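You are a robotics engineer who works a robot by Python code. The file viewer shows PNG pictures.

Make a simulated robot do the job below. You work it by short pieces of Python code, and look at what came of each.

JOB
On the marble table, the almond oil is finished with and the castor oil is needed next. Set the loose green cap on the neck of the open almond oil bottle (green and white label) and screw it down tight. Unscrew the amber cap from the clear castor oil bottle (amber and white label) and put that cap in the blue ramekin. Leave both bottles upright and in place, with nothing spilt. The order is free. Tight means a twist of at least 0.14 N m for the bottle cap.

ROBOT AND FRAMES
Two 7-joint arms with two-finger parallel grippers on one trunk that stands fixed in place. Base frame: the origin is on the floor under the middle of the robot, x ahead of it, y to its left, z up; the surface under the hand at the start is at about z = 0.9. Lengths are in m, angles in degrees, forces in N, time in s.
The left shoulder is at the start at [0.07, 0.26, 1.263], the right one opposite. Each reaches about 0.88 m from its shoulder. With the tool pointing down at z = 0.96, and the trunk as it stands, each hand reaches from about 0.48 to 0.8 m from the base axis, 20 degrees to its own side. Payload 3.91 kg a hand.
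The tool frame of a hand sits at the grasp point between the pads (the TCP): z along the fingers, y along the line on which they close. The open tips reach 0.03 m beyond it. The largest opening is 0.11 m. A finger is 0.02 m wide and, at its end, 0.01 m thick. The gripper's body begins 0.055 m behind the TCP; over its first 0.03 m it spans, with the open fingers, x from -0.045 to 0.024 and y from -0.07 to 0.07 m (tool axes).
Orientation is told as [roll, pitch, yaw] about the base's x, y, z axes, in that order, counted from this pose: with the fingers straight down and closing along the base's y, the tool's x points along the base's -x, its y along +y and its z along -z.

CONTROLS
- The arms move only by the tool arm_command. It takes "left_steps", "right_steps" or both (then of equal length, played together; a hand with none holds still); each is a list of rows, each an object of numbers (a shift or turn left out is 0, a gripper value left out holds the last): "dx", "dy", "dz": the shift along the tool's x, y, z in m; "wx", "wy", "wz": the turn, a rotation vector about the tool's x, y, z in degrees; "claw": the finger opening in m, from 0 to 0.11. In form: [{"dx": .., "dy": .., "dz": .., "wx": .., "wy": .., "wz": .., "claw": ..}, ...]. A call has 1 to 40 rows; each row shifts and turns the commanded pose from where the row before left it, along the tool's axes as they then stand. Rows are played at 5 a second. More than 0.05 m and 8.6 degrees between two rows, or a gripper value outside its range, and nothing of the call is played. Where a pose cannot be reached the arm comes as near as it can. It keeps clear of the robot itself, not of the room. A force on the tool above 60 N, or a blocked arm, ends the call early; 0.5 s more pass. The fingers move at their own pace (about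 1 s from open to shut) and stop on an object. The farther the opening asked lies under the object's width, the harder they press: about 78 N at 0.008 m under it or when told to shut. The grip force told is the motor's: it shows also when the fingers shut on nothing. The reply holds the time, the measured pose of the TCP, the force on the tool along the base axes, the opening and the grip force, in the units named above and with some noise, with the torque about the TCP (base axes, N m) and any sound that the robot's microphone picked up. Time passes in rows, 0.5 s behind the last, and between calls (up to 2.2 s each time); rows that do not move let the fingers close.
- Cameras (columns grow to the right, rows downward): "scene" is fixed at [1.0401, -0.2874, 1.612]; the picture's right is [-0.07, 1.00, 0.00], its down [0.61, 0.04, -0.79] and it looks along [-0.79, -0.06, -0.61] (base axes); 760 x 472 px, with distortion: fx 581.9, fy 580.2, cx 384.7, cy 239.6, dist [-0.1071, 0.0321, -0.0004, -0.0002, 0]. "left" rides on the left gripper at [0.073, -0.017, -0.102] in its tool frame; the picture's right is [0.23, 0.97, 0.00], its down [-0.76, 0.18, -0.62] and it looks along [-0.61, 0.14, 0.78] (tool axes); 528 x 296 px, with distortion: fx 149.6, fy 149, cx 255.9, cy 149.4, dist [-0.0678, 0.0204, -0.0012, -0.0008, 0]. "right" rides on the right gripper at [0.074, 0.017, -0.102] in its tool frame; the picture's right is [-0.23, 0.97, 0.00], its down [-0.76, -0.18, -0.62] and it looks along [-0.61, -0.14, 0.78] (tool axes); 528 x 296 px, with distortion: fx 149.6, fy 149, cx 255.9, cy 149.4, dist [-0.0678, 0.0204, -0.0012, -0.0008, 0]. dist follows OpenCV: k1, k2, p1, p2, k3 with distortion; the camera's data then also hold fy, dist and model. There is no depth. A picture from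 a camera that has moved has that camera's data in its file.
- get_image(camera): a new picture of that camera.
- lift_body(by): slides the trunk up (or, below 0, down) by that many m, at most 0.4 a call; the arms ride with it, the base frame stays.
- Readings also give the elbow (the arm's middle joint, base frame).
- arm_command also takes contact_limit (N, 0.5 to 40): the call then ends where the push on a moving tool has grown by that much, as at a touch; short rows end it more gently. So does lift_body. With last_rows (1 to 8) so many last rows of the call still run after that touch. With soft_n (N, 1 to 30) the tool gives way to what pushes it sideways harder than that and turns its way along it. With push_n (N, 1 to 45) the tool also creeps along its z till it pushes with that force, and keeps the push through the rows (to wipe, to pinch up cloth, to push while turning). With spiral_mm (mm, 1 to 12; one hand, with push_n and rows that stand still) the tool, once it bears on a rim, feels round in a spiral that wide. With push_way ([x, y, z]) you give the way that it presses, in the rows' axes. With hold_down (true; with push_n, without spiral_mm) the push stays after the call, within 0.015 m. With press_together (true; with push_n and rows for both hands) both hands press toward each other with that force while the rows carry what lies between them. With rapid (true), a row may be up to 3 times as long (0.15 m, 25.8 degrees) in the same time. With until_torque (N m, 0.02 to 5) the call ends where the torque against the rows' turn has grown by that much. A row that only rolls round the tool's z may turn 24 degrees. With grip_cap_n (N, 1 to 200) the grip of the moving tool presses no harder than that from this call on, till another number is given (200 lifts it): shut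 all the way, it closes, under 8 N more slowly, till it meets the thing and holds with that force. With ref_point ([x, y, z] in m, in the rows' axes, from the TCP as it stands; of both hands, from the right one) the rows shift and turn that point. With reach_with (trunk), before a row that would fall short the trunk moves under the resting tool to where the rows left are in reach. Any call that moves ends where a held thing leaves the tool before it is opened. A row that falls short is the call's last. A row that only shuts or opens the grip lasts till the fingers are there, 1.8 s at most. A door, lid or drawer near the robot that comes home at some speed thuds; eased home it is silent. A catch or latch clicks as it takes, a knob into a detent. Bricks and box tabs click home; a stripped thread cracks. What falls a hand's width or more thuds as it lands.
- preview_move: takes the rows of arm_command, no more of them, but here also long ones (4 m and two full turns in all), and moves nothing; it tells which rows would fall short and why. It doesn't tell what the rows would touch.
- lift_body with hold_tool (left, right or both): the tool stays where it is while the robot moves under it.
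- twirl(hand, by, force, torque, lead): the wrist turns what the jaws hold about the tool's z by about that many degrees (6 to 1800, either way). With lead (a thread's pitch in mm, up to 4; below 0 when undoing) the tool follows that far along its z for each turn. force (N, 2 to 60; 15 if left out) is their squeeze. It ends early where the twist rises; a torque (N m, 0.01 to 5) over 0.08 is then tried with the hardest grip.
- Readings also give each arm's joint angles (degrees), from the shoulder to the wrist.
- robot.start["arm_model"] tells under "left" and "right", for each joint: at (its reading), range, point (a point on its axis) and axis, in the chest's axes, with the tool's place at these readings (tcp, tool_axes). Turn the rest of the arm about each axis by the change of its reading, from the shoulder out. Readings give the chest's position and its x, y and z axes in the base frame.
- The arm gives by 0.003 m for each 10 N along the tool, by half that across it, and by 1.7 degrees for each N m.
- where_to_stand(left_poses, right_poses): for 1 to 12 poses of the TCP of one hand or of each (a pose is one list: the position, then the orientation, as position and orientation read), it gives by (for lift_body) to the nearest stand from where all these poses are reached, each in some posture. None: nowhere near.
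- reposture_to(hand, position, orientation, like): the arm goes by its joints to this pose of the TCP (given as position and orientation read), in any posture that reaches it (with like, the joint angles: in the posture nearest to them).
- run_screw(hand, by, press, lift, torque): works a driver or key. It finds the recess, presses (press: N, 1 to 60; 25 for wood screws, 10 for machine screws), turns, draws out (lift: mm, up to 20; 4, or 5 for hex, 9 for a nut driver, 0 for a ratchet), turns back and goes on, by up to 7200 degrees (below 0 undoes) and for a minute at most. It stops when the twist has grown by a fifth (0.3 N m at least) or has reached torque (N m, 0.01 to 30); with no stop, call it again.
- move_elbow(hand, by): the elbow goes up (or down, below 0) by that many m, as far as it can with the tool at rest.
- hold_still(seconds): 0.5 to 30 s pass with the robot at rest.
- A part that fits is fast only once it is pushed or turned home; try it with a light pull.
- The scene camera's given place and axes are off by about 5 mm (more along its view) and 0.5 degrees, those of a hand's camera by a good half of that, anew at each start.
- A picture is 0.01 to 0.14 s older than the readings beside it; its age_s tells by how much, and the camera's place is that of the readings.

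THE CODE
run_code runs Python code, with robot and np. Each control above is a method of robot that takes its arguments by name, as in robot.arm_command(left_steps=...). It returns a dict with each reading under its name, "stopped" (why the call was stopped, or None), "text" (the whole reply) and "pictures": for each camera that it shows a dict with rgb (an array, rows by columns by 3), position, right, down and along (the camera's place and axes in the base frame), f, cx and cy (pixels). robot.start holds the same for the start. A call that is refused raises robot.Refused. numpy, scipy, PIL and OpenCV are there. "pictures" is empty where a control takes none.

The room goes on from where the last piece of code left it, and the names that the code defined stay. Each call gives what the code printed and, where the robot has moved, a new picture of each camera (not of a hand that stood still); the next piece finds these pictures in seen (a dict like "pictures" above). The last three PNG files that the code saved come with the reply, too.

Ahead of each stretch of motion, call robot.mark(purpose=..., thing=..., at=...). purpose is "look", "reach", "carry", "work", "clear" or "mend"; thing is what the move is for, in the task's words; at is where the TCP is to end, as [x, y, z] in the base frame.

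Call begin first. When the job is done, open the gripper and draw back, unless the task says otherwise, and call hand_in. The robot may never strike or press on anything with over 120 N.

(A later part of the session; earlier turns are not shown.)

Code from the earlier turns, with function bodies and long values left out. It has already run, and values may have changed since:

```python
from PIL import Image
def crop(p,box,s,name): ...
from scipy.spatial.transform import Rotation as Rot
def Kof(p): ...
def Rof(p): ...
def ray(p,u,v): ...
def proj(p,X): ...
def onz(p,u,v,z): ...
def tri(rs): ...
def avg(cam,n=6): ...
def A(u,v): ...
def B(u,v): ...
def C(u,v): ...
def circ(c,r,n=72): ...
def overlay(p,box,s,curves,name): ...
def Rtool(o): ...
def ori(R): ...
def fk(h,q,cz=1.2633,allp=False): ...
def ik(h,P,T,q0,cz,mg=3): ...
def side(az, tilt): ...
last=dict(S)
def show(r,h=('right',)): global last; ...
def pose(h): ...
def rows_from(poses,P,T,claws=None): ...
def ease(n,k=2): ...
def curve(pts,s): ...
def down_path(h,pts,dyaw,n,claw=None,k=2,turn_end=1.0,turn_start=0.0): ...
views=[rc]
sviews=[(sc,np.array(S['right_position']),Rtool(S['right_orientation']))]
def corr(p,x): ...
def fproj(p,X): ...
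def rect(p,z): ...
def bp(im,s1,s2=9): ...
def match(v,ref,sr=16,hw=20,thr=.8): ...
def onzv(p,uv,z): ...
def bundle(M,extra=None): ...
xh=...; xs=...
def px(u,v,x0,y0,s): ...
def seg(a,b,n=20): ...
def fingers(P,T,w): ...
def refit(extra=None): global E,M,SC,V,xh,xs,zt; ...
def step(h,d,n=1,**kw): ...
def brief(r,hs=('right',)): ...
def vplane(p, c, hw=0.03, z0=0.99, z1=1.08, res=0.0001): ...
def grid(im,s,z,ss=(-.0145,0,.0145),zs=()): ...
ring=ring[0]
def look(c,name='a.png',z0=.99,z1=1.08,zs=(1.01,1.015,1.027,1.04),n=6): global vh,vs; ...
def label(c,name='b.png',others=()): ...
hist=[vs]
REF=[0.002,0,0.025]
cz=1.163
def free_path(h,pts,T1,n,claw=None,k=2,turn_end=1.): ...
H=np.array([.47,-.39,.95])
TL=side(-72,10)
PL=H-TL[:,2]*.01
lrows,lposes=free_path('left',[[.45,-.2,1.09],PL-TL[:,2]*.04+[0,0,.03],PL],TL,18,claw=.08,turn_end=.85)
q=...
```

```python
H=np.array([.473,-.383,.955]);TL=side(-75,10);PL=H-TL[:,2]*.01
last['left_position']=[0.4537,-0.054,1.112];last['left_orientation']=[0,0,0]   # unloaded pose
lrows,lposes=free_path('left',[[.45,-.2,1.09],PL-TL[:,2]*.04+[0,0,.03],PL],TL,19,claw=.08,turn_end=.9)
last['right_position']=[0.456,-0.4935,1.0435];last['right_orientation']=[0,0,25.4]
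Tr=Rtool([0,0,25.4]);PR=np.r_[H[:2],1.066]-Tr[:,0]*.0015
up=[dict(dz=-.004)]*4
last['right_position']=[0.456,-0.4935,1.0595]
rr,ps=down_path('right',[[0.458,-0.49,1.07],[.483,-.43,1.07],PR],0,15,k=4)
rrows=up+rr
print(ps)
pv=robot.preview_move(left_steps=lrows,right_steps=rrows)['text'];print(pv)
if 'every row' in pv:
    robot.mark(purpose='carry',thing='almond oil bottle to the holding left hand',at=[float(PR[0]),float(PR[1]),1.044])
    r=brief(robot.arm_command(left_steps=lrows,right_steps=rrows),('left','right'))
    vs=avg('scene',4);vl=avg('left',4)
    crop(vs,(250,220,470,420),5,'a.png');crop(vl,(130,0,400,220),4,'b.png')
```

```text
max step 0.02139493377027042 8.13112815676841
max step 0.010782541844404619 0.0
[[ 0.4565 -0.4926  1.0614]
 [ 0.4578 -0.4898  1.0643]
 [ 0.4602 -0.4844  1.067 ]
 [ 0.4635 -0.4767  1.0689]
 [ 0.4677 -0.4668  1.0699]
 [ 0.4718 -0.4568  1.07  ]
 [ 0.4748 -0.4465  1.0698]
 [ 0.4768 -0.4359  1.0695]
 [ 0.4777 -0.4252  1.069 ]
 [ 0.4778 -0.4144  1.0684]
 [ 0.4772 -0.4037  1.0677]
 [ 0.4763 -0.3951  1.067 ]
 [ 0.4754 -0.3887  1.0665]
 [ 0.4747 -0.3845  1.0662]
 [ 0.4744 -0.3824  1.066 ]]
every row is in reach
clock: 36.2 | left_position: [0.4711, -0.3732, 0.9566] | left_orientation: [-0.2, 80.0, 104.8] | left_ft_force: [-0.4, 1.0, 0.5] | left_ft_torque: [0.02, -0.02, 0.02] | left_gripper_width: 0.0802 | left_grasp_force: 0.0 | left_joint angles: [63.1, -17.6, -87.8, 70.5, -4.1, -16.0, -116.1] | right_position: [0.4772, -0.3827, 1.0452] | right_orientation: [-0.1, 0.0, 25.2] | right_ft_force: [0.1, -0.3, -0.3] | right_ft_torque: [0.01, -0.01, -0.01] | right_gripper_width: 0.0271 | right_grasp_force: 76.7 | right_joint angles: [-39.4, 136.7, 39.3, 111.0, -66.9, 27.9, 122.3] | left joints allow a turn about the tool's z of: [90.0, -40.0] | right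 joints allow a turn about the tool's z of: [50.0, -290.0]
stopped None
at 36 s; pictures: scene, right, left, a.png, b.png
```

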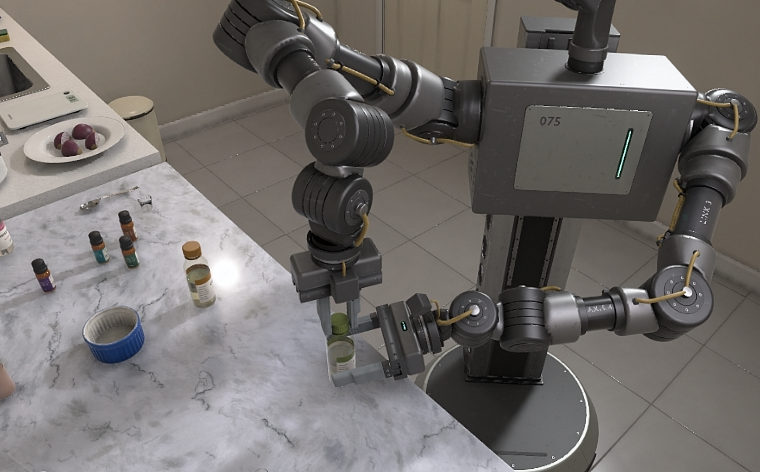

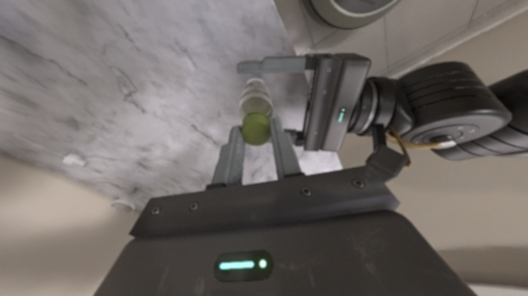

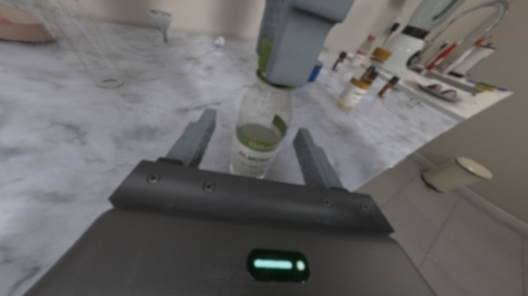

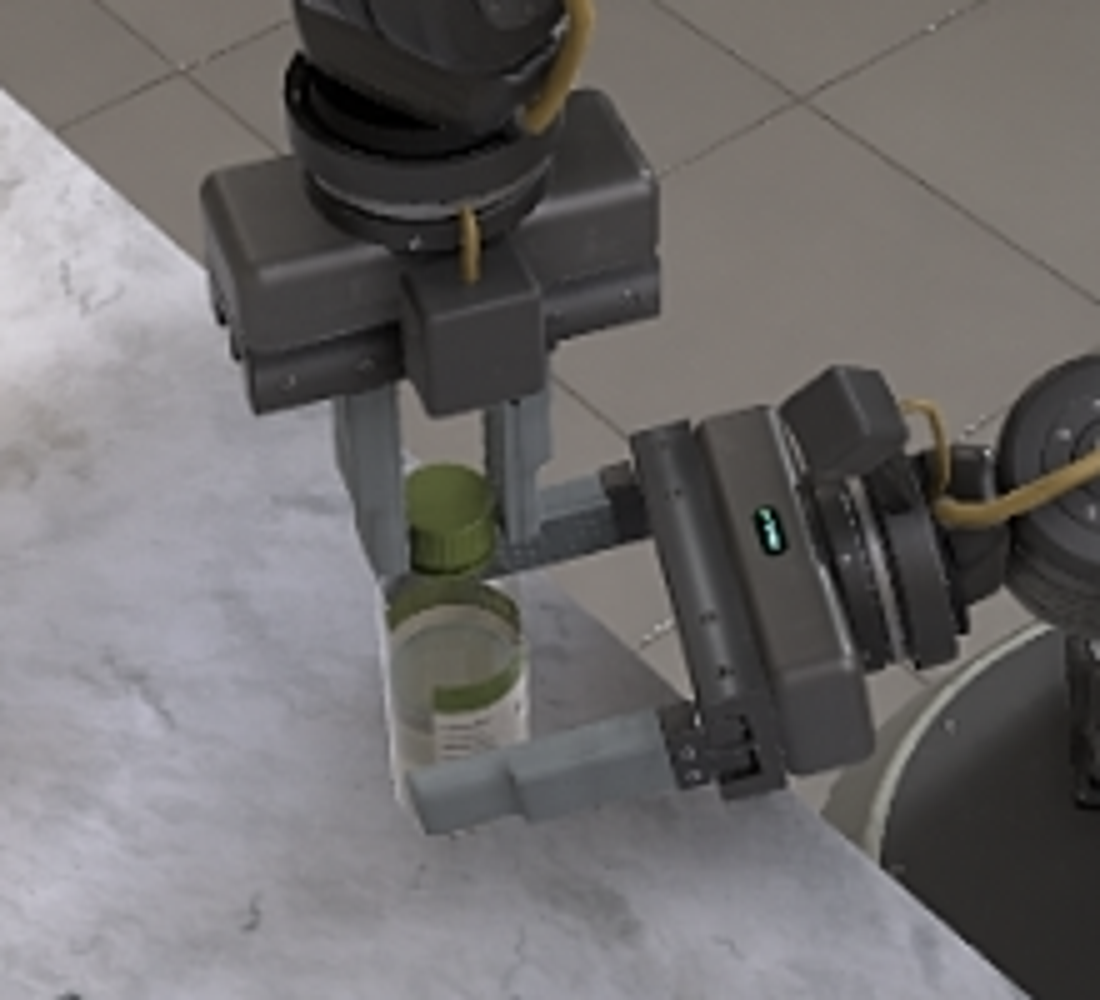

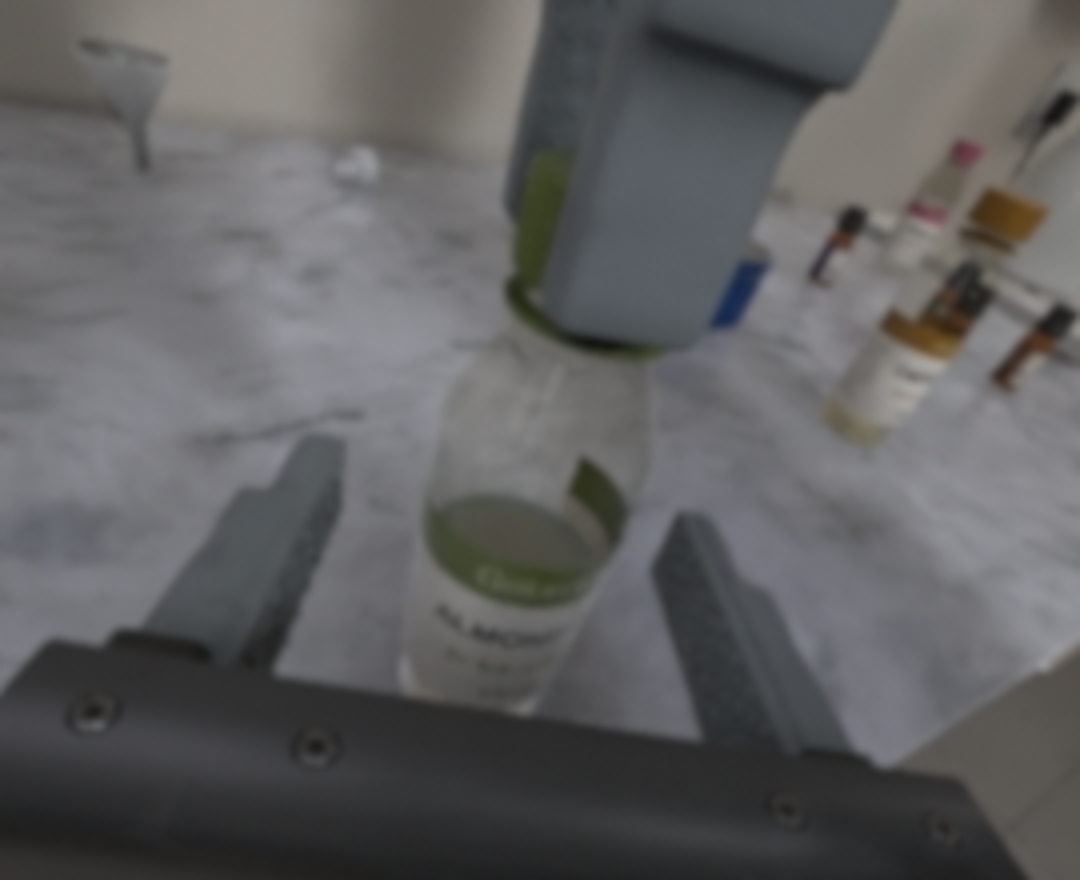

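```python
Pl,Tl=pose('left');Pr,Tr=pose('right');b=Pr+Tr@[.0015,0,0]
def bottle(b,dz=0): return [circ([b[0],b[1],z+dz],r) for z,r in[(1.009,.014),(.972,.0205),(.915,.0205)]]
overlay(vl,(170,40,350,200),6,fingers(Pl,Tl,.08)+bottle(b,.001),'a.png')
vh=avg('right',5)
overlay(corr(vh,xh),(210,40,350,160),8,fingers(Pl,Tl,.08)+bottle(b,.001),'b.png')
overlay(corr(vs,xs),(305,300,405,400),10,fingers(Pl,Tl,.08)+bottle(b,.001),'c.png')
print((np.r_[b[:2],.955]-Pl)@Tl)
```

```text
[ 0.0003 -0.002   0.0111]
at 36 s; pictures: a.png, b.png, c.png
```

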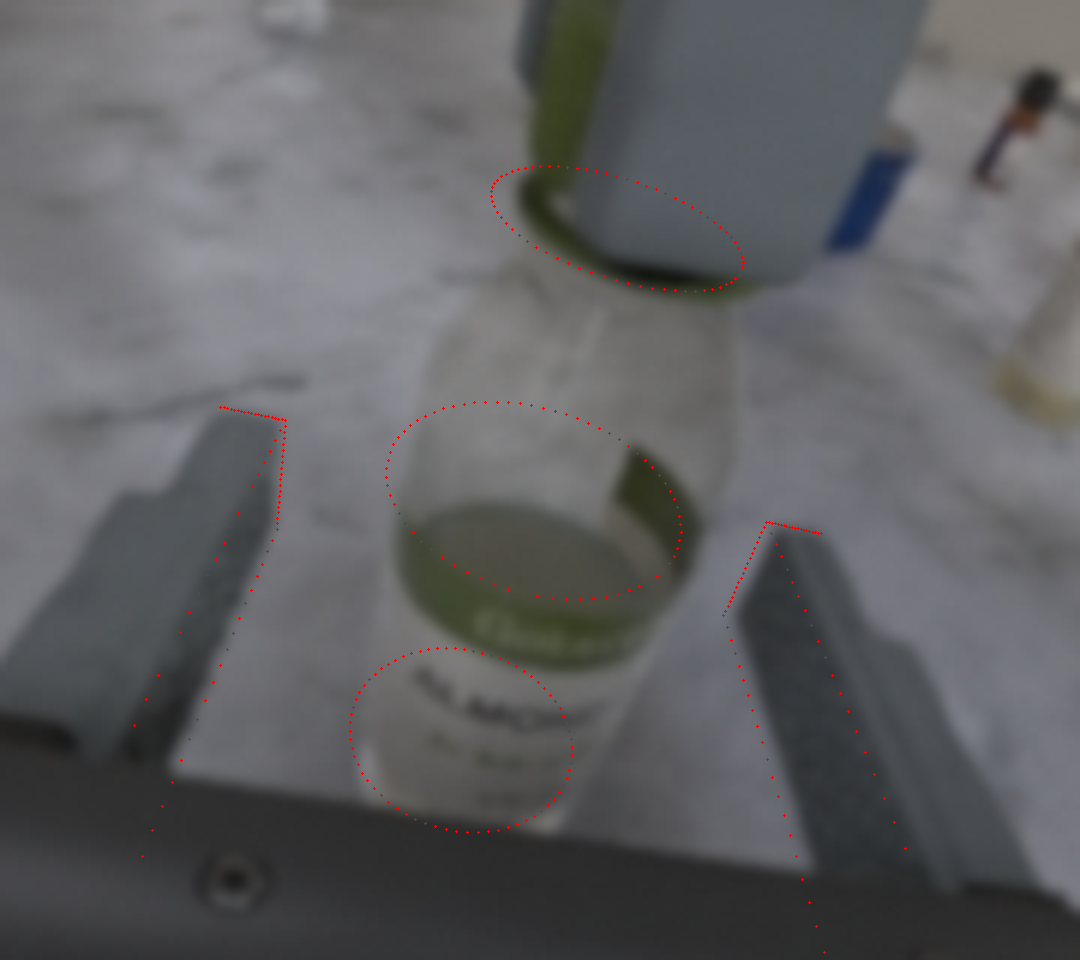

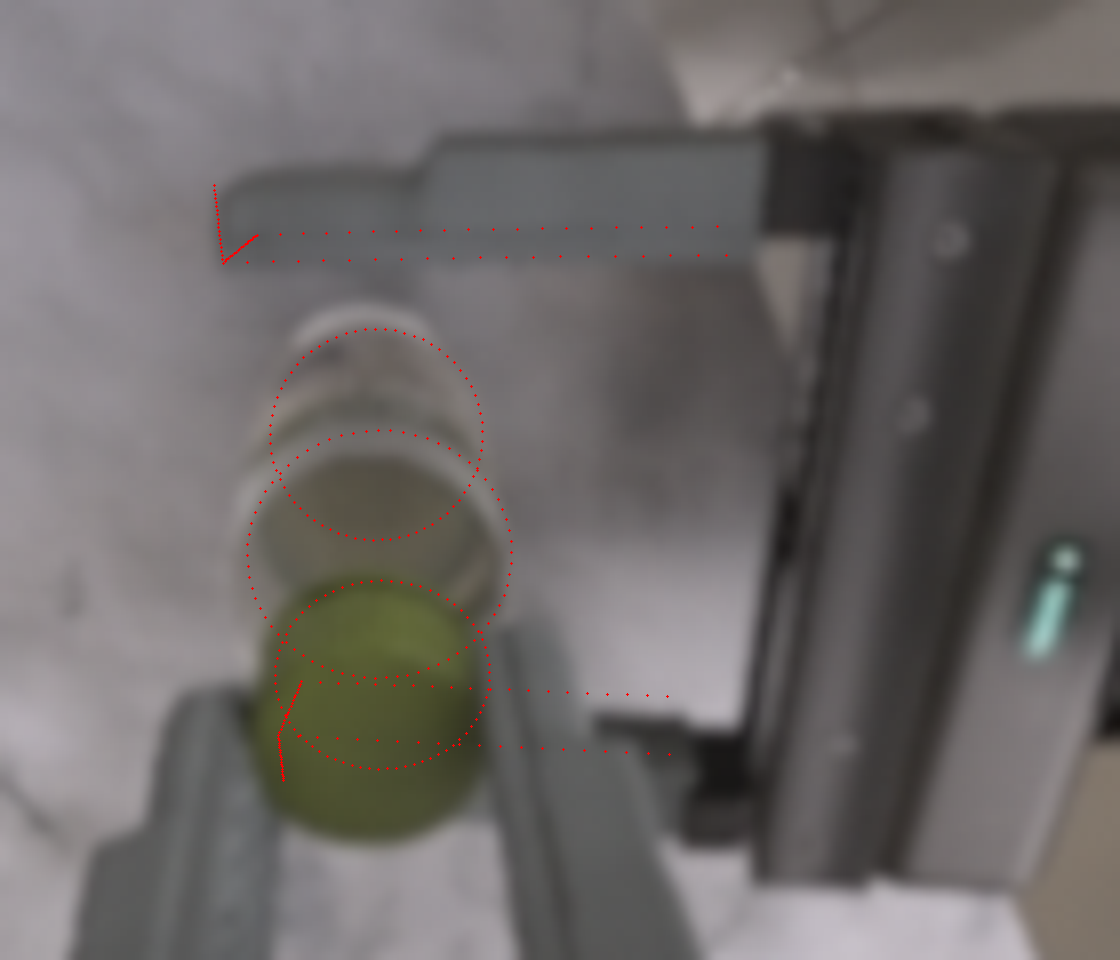

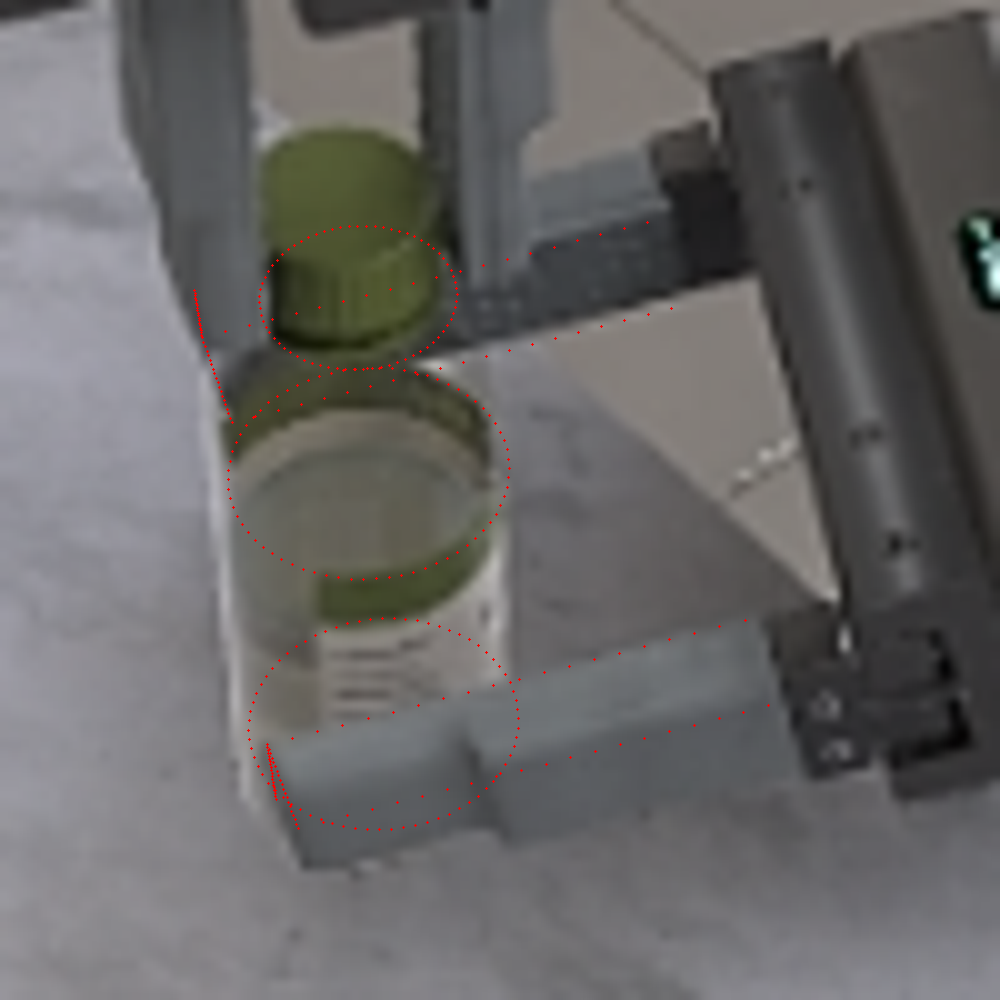

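```python
robot.mark(purpose='reach',thing='almond oil bottle (hold its body)',at=[0.471,-0.373,0.957])
r=brief(robot.arm_command(right_steps=[dict(dz=.001),dict(dz=.001)]))
r=brief(robot.arm_command(left_steps=[dict(claw=0.0)],grip_cap_n=30),('left','right'))
```

```text
clock: 36.8 | right_position: [0.4755, -0.3849, 1.0427] | right_orientation: [-0.1, 0.0, 25.2] | right_ft_force: [0.1, 0.8, -0.7] | right_ft_torque: [-0.01, -0.02, 0.01] | right_gripper_width: 0.0271 | right_grasp_force: 76.3 | right_joint angles: [-39.4, 136.5, 39.2, 111.3, -66.8, 27.6, 122.4] | right joints allow a turn about the tool's z of: [50.0, -300.0]
stopped None
clock: 39.4 | left_position: [0.4697, -0.3736, 0.9578] | left_orientation: [-0.3, 79.9, 104.7] | left_ft_force: [-1.9, -0.1, 1.2] | left_mean force: [-0.39, 0.01, 0.08] | left_ft_torque: [0.01, -0.06, -0.04] | left_gripper_width: 0.0397 | left_grasp_force: 26.3 | left_joint angles: [63.2, -17.7, -87.8, 70.6, -4.3, -16.1, -116.0] | right_position: [0.4758, -0.3848, 1.0427] | right_orientation: [-0.2, -0.2, 25.2] | right_ft_force: [1.9, -0.5, -1.5] | right_mean force: [0.18, 0.18, -0.65] | right_ft_torque: [0.03, -0.1, -0.03] | right_gripper_width: 0.0271 | right_grasp_force: 75.3 | right_joint angles: [-39.4, 136.4, 39.2, 111.4, -66.7, 27.4, 122.5] | left joints allow a turn about the tool's z of: [90.0, -40.0]
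stopped None
at 39 s; pictures: scene, left
```

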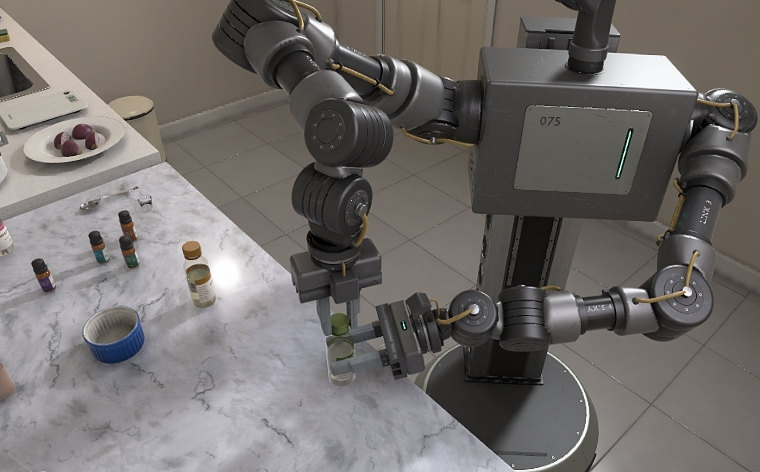

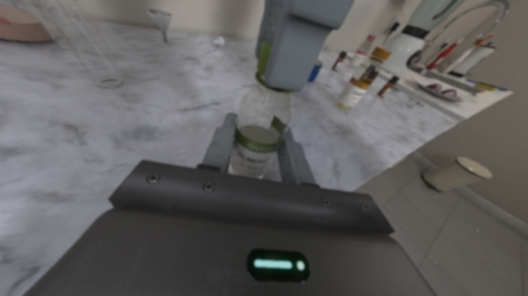

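```python
vl0=avg('left',5)
robot.mark(purpose='work',thing='tighten the green cap',at=[0.4758,-0.3848,1.0427])
r=brief(robot.arm_command(right_steps=[dict(wz=0.9,dz=0.9/360*.003)]*30,until_torque=0.24,ref_point=[0.0015,0,0.025]),('left','right'))
vl=avg('left',5);vs=avg('scene',4)
def pair(ps,box,s,name):
    Image.fromarray(np.hstack([np.array(Image.fromarray(p['rgb']).crop(box).resize(((box[2]-box[0])*s,(box[3]-box[1])*s),Image.BICUBIC)) for p in ps])).save(name)
pair([vl0,vl],(210,20,320,190),6,'a.png')
```

```text
clock: 42.7 | left_position: [0.4698, -0.3737, 0.958] | left_orientation: [-1.1, 80.1, 103.5] | left_ft_force: [0.2, -0.5, 1.4] | left_ft_torque: [0.0, -0.02, -0.03] | left_gripper_width: 0.0397 | left_grasp_force: 26.5 | left_joint angles: [63.3, -17.6, -87.9, 70.4, -4.3, -15.5, -116.1] | right_position: [0.4757, -0.3851, 1.0429] | right_orientation: [-0.3, -0.4, 18.9] | right_ft_force: [1.9, 0.4, -2.2] | right_ft_torque: [-0.01, -0.04, -0.02] | right_gripper_width: 0.0271 | right_grasp_force: 76.8 | right_joint angles: [-39.4, 136.3, 39.5, 111.5, -67.0, 27.2, 128.8] | right joints allow a turn about the tool's z of: [40.0, -300.0] | stopped in row 9 (right hand): the torque grew by the amount asked; the commanded pose is now the measured one
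stopped stopped in row 9 (right hand): the torque grew by the amount asked; the commanded pose is now the measured one
at 43 s; pictures: scene, right, a.png
```

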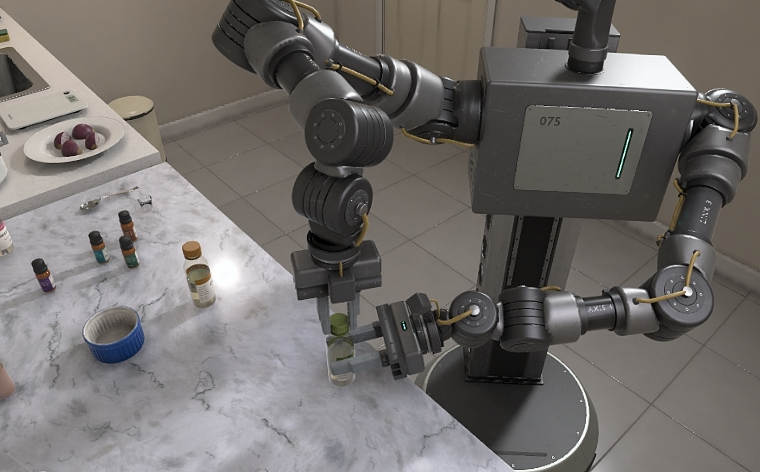

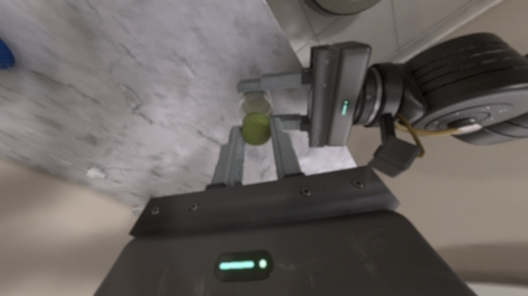

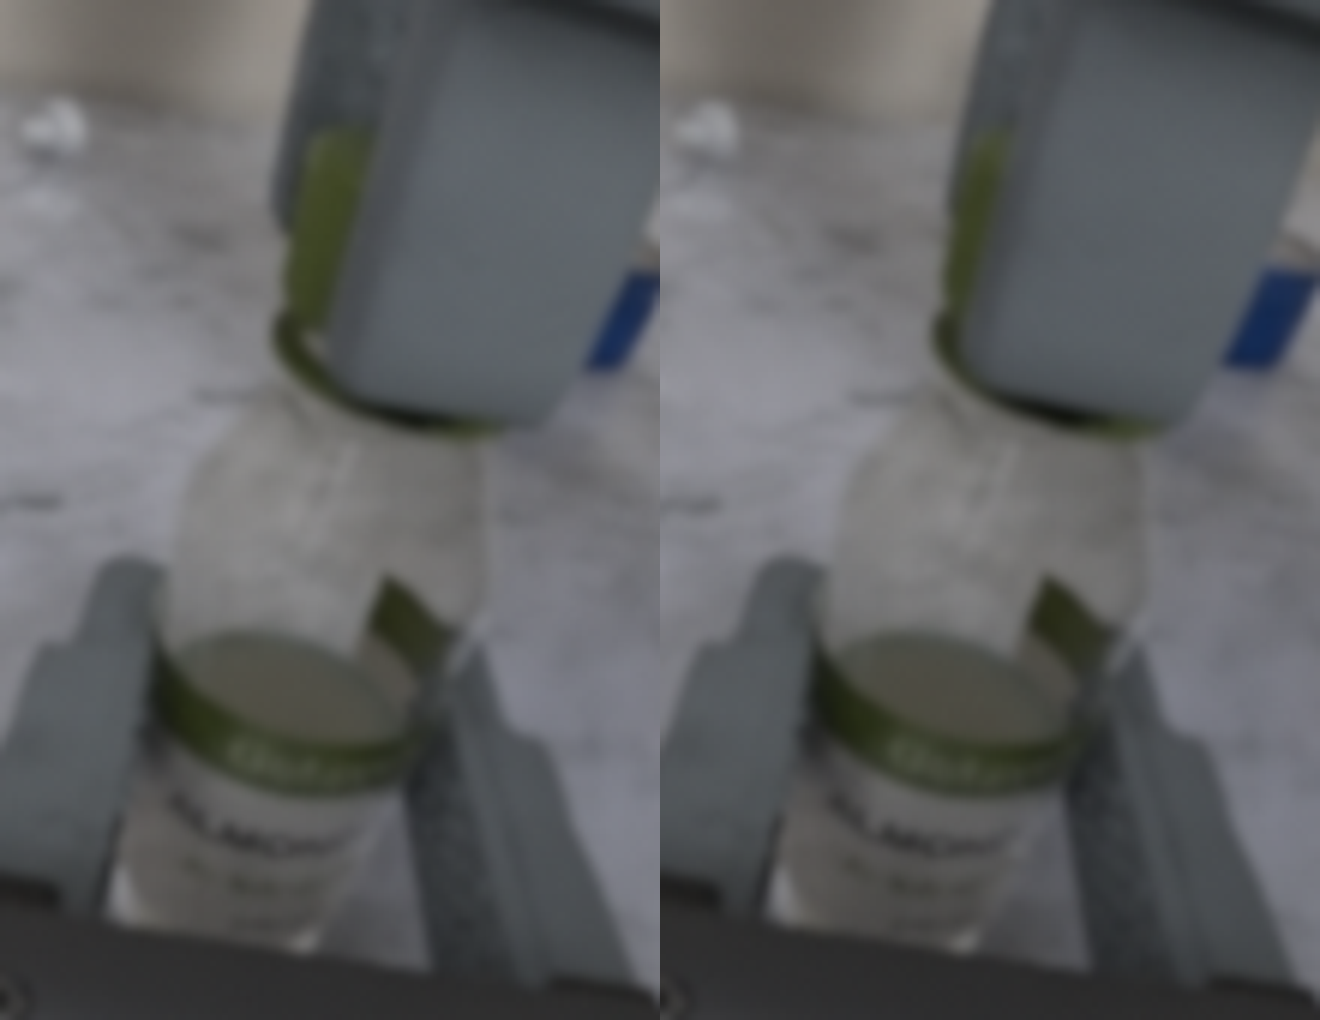

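```python
r=brief(robot.arm_command(right_steps=[dict(wz=0.8)]*2,ref_point=[0.0015,0,0.025]),('left','right'))
```

```text
clock: 43.6 | left_position: [0.4698, -0.3731, 0.9581] | left_orientation: [-0.9, 80.2, 103.0] | left_ft_force: [-0.8, 0.6, 2.1] | left_ft_torque: [-0.08, -0.05, -0.2] | left_gripper_width: 0.0397 | left_grasp_force: 26.5 | left_joint angles: [63.4, -17.5, -87.9, 70.3, -4.5, -14.9, -116.1] | right_position: [0.4756, -0.3845, 1.0429] | right_orientation: [-0.4, -0.4, 17.9] | right_ft_force: [0.2, -0.9, -2.0] | right_ft_torque: [-0.05, -0.04, 0.15] | right_gripper_width: 0.0271 | right_grasp_force: 76.5 | right_joint angles: [-39.4, 136.3, 39.5, 111.7, -67.0, 27.0, 129.8] | right joints allow a turn about the tool's z of: [40.0, -300.0]
stopped None
at 44 s; pictures: scene
```

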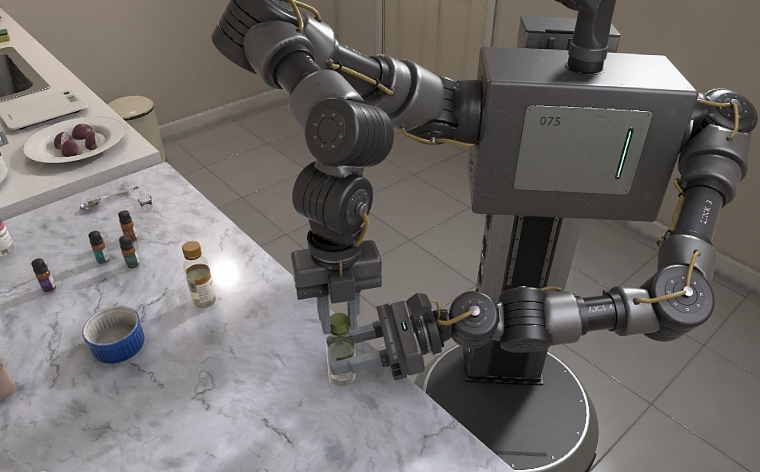

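```python
r=brief(robot.arm_command(right_steps=[dict(wz=0.8)]*2,ref_point=[0.0015,0,0.025]),('left','right'))
vl=avg('left',5);pair([vl0,vl],(210,20,320,190),5,'a.png')
```

```text
clock: 44.3 | left_position: [0.4696, -0.3734, 0.9578] | left_orientation: [-1.1, 80.1, 103.1] | left_ft_force: [0.1, -0.4, 0.6] | left_ft_torque: [0.0, -0.03, -0.27] | left_gripper_width: 0.0397 | left_grasp_force: 26.3 | left_joint angles: [63.4, -17.6, -87.9, 70.2, -4.6, -14.8, -116.0] | right_position: [0.4754, -0.3849, 1.0427] | right_orientation: [-0.3, -0.5, 16.3] | right_ft_force: [0.2, 0.7, -0.8] | right_ft_torque: [0.0, 0.04, 0.28] | right_gripper_width: 0.0271 | right_grasp_force: 76.7 | right_joint angles: [-39.4, 136.1, 39.6, 111.7, -67.0, 27.0, 131.4] | right joints allow a turn about the tool's z of: [40.0, -300.0]
stopped None
at 44 s; pictures: scene, a.png
```

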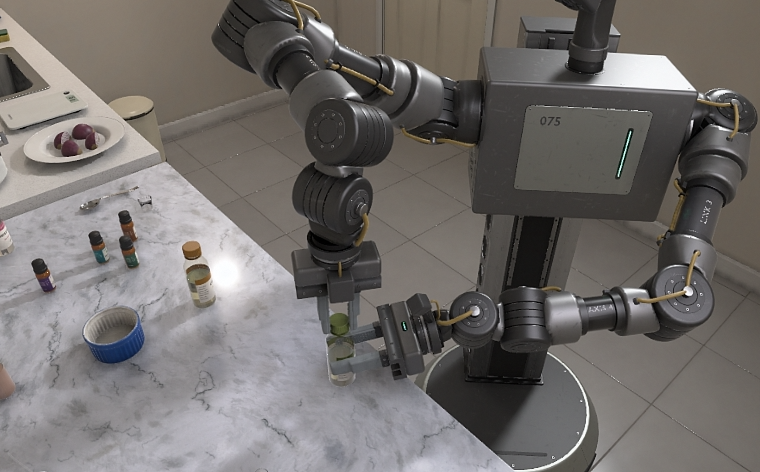

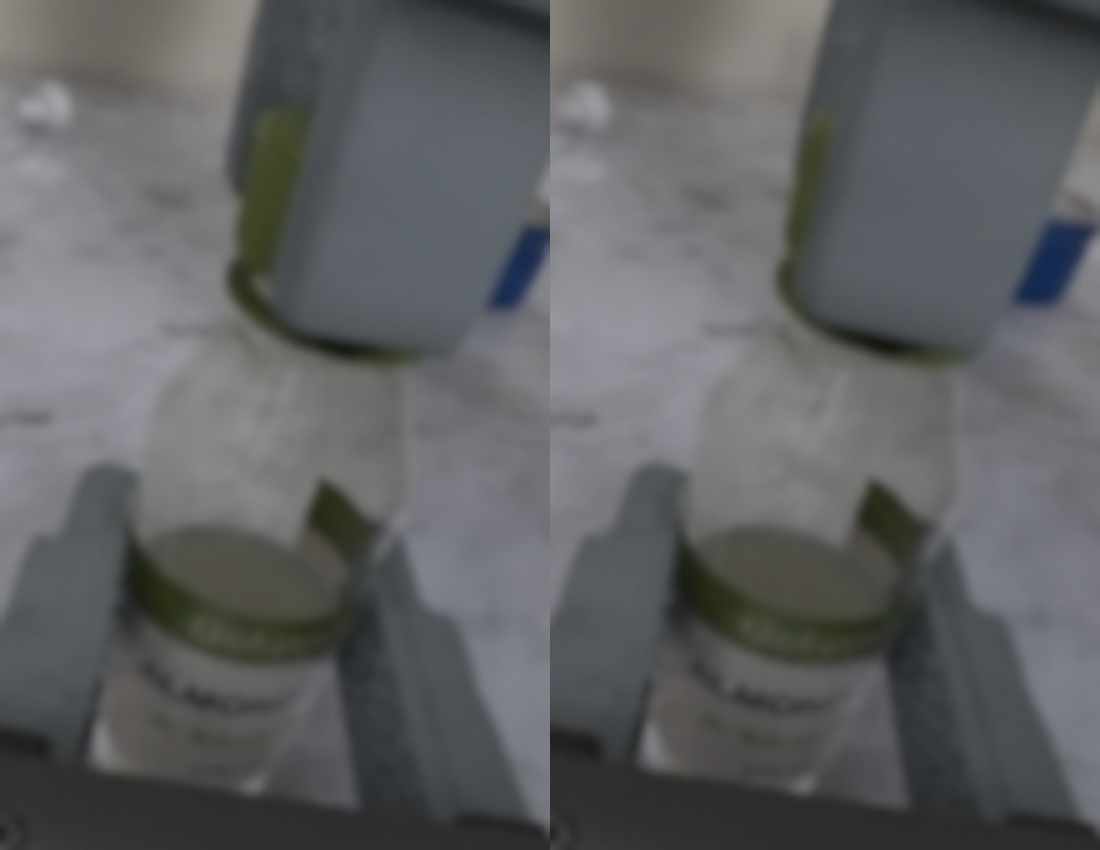

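```python
robot.mark(purpose='clear',thing='almond oil bottle (left hand lets go)',at=[0.47,-0.3735,0.958])
r=brief(robot.arm_command(left_steps=[dict(claw=0.08)]),('left','right'))
yaw=last['right_orientation'][2]+19;Tr=Rtool([0,0,yaw]);PR=np.r_[ring[:2],1.048]-Tr[:,0]*.0015
robot.mark(purpose='carry',thing='almond oil bottle back to its place',at=[float(PR[0]),float(PR[1]),1.043])
P=pose('right')[0]
rows,ps=down_path('right',[P+[0,-.004,.022],PR+[0,.004,.018],PR],19,10,k=3)
print(ps)
r=brief(robot.arm_command(right_steps=rows))
r=brief(robot.arm_command(right_steps=[dict(dz=.002)]*5,contact_limit=3))
look(ring);label(ring)
```

```text
clock: 45.3 | left_position: [0.471, -0.373, 0.9586] | left_orientation: [-1.1, 80.1, 103.5] | left_ft_force: [-0.5, -0.2, 0.2] | left_mean force: [-0.45, -0.16, 0.03] | left_ft_torque: [-0.01, 0.02, 0.0] | left_gripper_width: 0.0806 | left_grasp_force: 0.1 | left_joint angles: [63.3, -17.6, -87.9, 70.6, -4.3, -15.6, -116.1] | right_position: [0.4753, -0.3851, 1.0428] | right_orientation: [-0.3, -0.6, 15.5] | right_ft_force: [-0.3, 0.2, -0.4] | right_mean force: [-0.07, -0.05, -0.51] | right_ft_torque: [0.0, -0.01, 0.0] | right_gripper_width: 0.0271 | right_grasp_force: 76.0 | right_joint angles: [-39.4, 136.1, 39.6, 111.7, -67.1, 27.0, 132.2] | left joints allow a turn about the tool's z of: [90.0, -40.0]
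stopped None
max step 0.017987770230798283 2.7162969497283114
[[ 0.4752 -0.3864  1.0471]
 [ 0.4743 -0.3918  1.0542]
 [ 0.4722 -0.4034  1.0605]
 [ 0.4687 -0.4206  1.0642]
 [ 0.4651 -0.4382  1.0654]
 [ 0.4615 -0.4558  1.065 ]
 [ 0.458  -0.4733  1.0627]
 [ 0.4557 -0.4857  1.0581]
 [ 0.4546 -0.4922  1.0521]
 [ 0.4545 -0.4939  1.048 ]]
clock: 47.6 | right_position: [0.4552, -0.4934, 1.05] | right_orientation: [0.2, 0.1, 34.8] | right_ft_force: [-0.1, -0.7, 0.0] | right_ft_torque: [-0.02, 0.02, 0.0] | right_gripper_width: 0.0271 | right_grasp_force: 76.3 | right_joint angles: [-30.0, 129.8, 23.8, 103.9, -68.8, 29.7, 93.4] | right joints allow a turn about the tool's z of: [80.0, -270.0]
stopped None
clock: 49.1 | right_position: [0.4547, -0.4939, 1.0441] | right_orientation: [0.1, 0.0, 34.7] | right_ft_force: [-0.3, 0.5, -0.2] | right_ft_torque: [-0.05, -0.05, 0.02] | right_gripper_width: 0.0271 | right_grasp_force: 76.0 | right_joint angles: [-30.5, 129.4, 23.7, 104.4, -68.3, 28.8, 93.9] | right joints allow a turn about the tool's z of: [80.0, -270.0] | stopped in row 5 (right hand): the force on the tool changed by as much as was asked; the commanded pose now lies on the row's line, as far along as the tool got
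stopped stopped in row 5 (right hand): the force on the tool changed by as much as was asked; the commanded pose now lies on the row's line, as far along as the tool got
[-0.3331  0.9429] [ 0.3818 -0.9242]
at 49 s; pictures: scene, right, left, a.png, b.png
```

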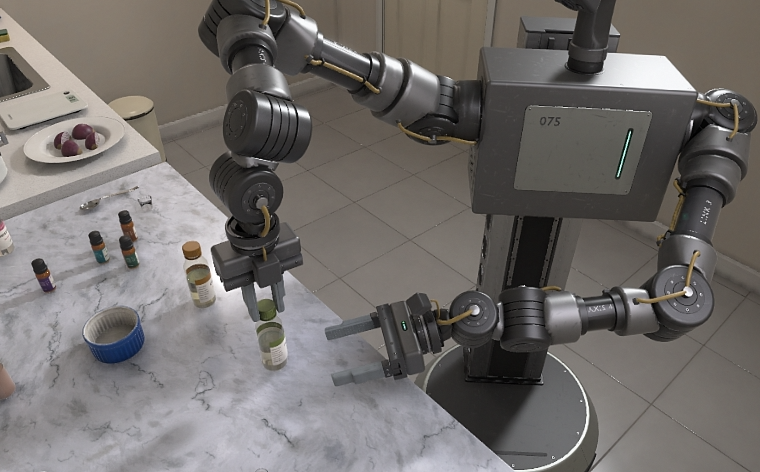

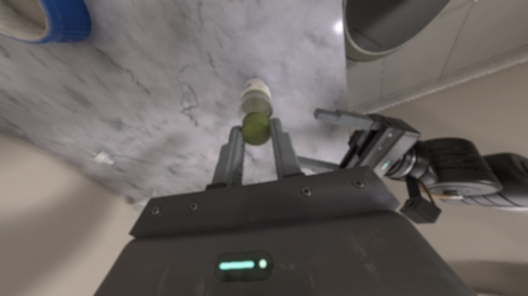

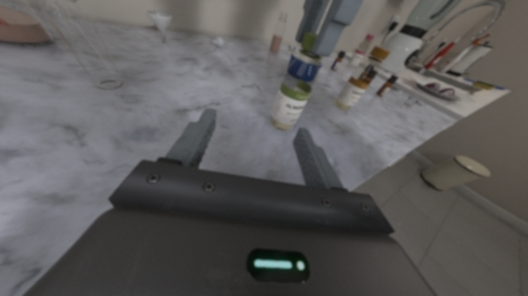

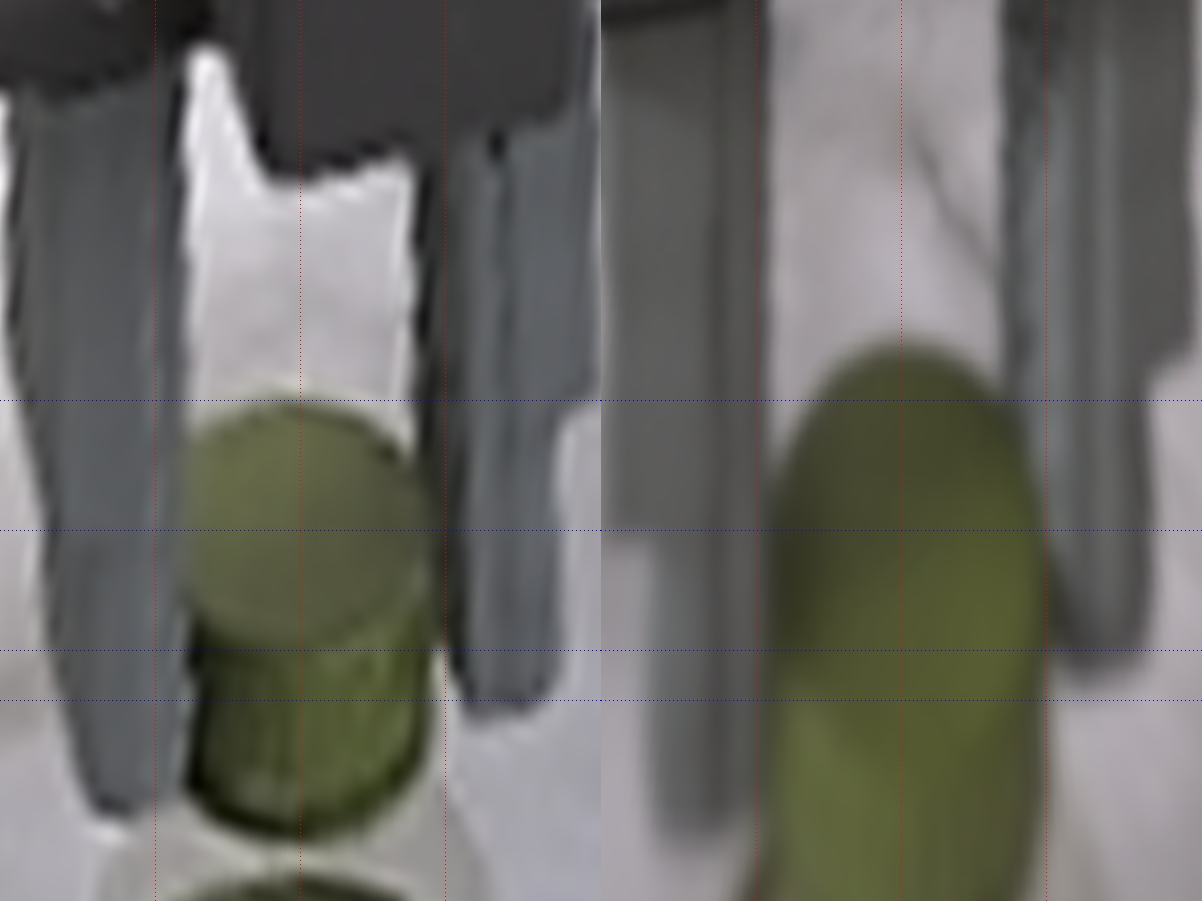

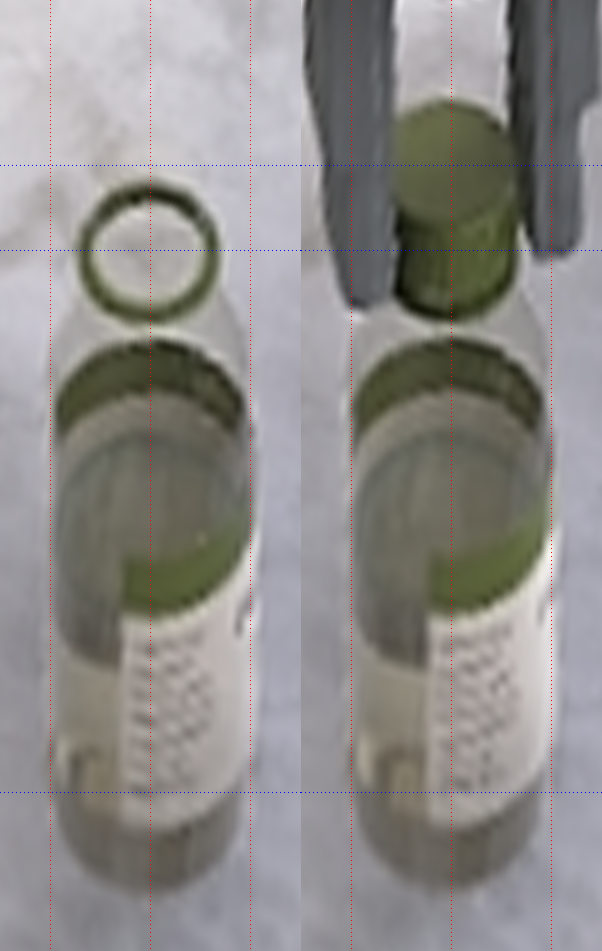

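```python
vh_ref=vh
robot.mark(purpose='clear',thing='green cap',at=[0.4547,-0.4939,1.044])
r=brief(robot.arm_command(right_steps=[dict(claw=0.055)]))
amb=np.array([0.3266,-0.6493,1.027])
robot.mark(purpose='reach',thing='amber cap of the castor oil bottle',at=[float(amb[0]),float(amb[1]),1.044])
P=pose('right')[0]
rows,ps=down_path('right',[P+[0,0,.025],P+[-.005,-.006,.048],[amb[0],amb[1],1.092],[amb[0],amb[1],1.056]],-45,11,k=2)
print(ps)
r=brief(robot.arm_command(right_steps=rows))
look(amb)
P,T=pose('right')
overlay(corr(vh,xh),(200,70,320,170),8,[circ(amb,.0143),circ(amb-[0,0,.013],.0143)]+fingers(P,T,.055),'b.png')
```

```text
clock: 49.9 | right_position: [0.4551, -0.492, 1.0432] | right_orientation: [0.1, 0.0, 34.7] | right_ft_force: [-0.4, -1.1, 0.4] | right_mean force: [0.07, -0.38, 0.53] | right_ft_torque: [-0.03, -0.03, -0.05] | right_gripper_width: 0.0548 | right_grasp_force: 0.1 | right_joint angles: [-30.5, 129.4, 23.8, 104.6, -68.2, 28.8, 94.1] | right joints allow a turn about the tool's z of: [80.0, -270.0]
stopped None
max step 0.028186074749232064 5.00001233782799
[[ 0.455  -0.4921  1.0526]
 [ 0.4539 -0.4934  1.0713]
 [ 0.4415 -0.5085  1.087 ]
 [ 0.4238 -0.5302  1.09  ]
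 [ 0.406  -0.552   1.0912]
 [ 0.3882 -0.5739  1.0916]
 [ 0.3704 -0.5957  1.0908]
 [ 0.3527 -0.6174  1.0874]
 [ 0.3359 -0.6379  1.0784]
 [ 0.3278 -0.6479  1.0652]
 [ 0.3266 -0.6493  1.056 ]]
clock: 52.6 | right_position: [0.3278, -0.6505, 1.0577] | right_orientation: [-0.3, 0.1, -10.2] | right_ft_force: [0.4, -0.8, -0.1] | right_ft_torque: [0.03, -0.02, -0.04] | right_gripper_width: 0.0548 | right_grasp_force: 0.0 | right_joint angles: [0.6, 125.5, -17.8, 99.7, -67.1, 31.9, 110.6] | right joints allow a turn about the tool's z of: [60.0, -300.0]
stopped None
[-0.452  0.892] [-0.3852 -0.9228]
at 53 s; pictures: scene, right, a.png, b.png
```

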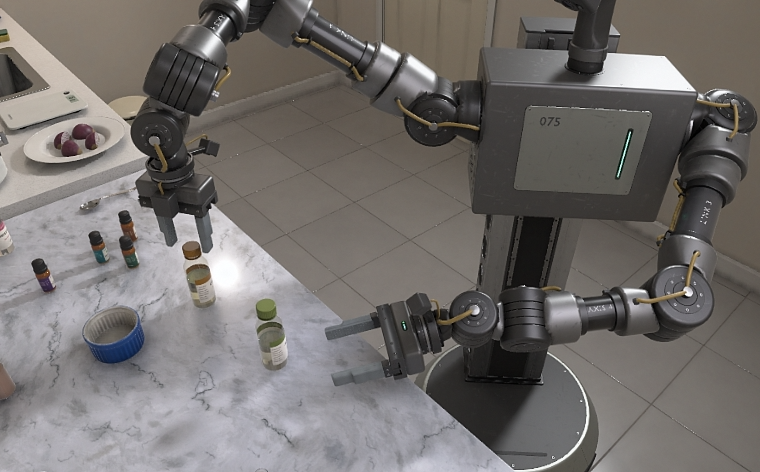

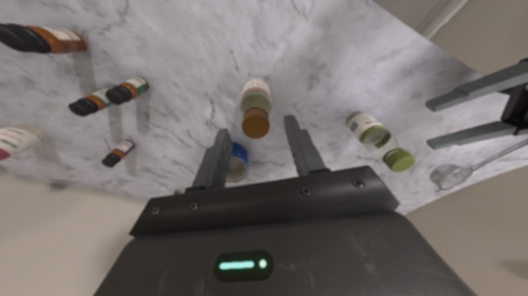

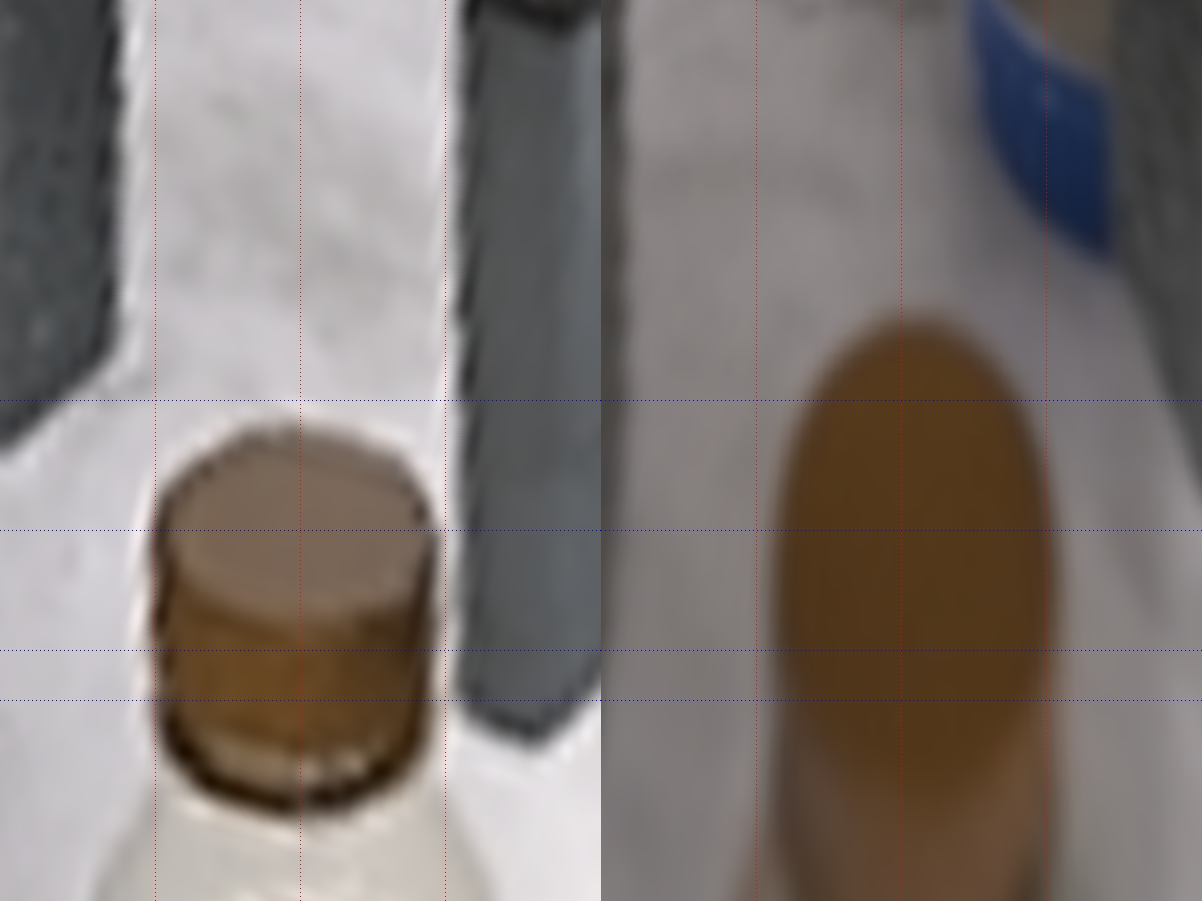

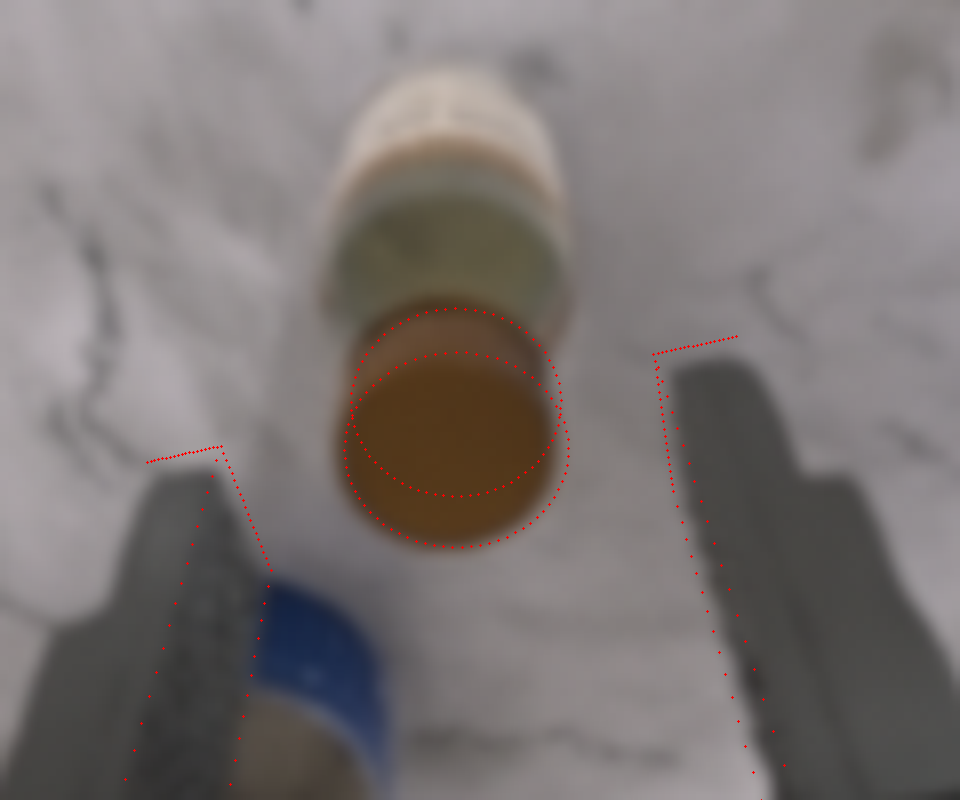

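```python
def toolcam():
    Rs=[];os=[]
    for v,s in zip(views,sviews):
        c=corr(v,xh);os.append((c['position']-s[1])@s[2]);Rs.append(Rof(c)@s[2])
    q=dict(views[0]);q['position']=np.mean(os,0);q['right'],q['down'],q['along']=np.mean(Rs,0);return q
TC=toolcam()
gref=onz(TC,*px(560,637,200,70,10),.0195);an=onz(TC,*px(447,455,200,70,8),.030)
print(gref,an,an-gref, T@(an-gref))
```

```text
[0.0007 0.0004 0.0195] [0.0021 0.0006 0.03  ] [0.0014 0.0002 0.0105] [-0.0013  0.0004 -0.0105]
at 53 s; pictures: none, as the robot has not moved
```

```python
r=brief(robot.arm_command(right_steps=[dict(dx=.0012,dy=.0001,dz=.006,claw=.042),dict(dx=.0009,dy=.0001,dz=.0045),dict(dz=.002),dict(claw=0.0)],grip_cap_n=55))
look(amb);label(amb)
crop(vh,(200,70,320,170),10,'c.png')
```

```text
clock: 55.1 | right_position: [0.3255, -0.6501, 1.0451] | right_orientation: [-0.1, 0.1, -10.0] | right_ft_force: [0.4, 0.1, 0.8] | right_ft_torque: [-0.02, 0.0, 0.0] | right_gripper_width: 0.0272 | right_grasp_force: 46.4 | right_joint angles: [1.0, 124.2, -18.5, 100.5, -66.7, 30.4, 111.0] | right joints allow a turn about the tool's z of: [60.0, -300.0]
stopped None
[-0.452  0.892] [-0.3692 -0.9293]
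at 55 s; pictures: scene, right, a.png, b.png, c.png
```

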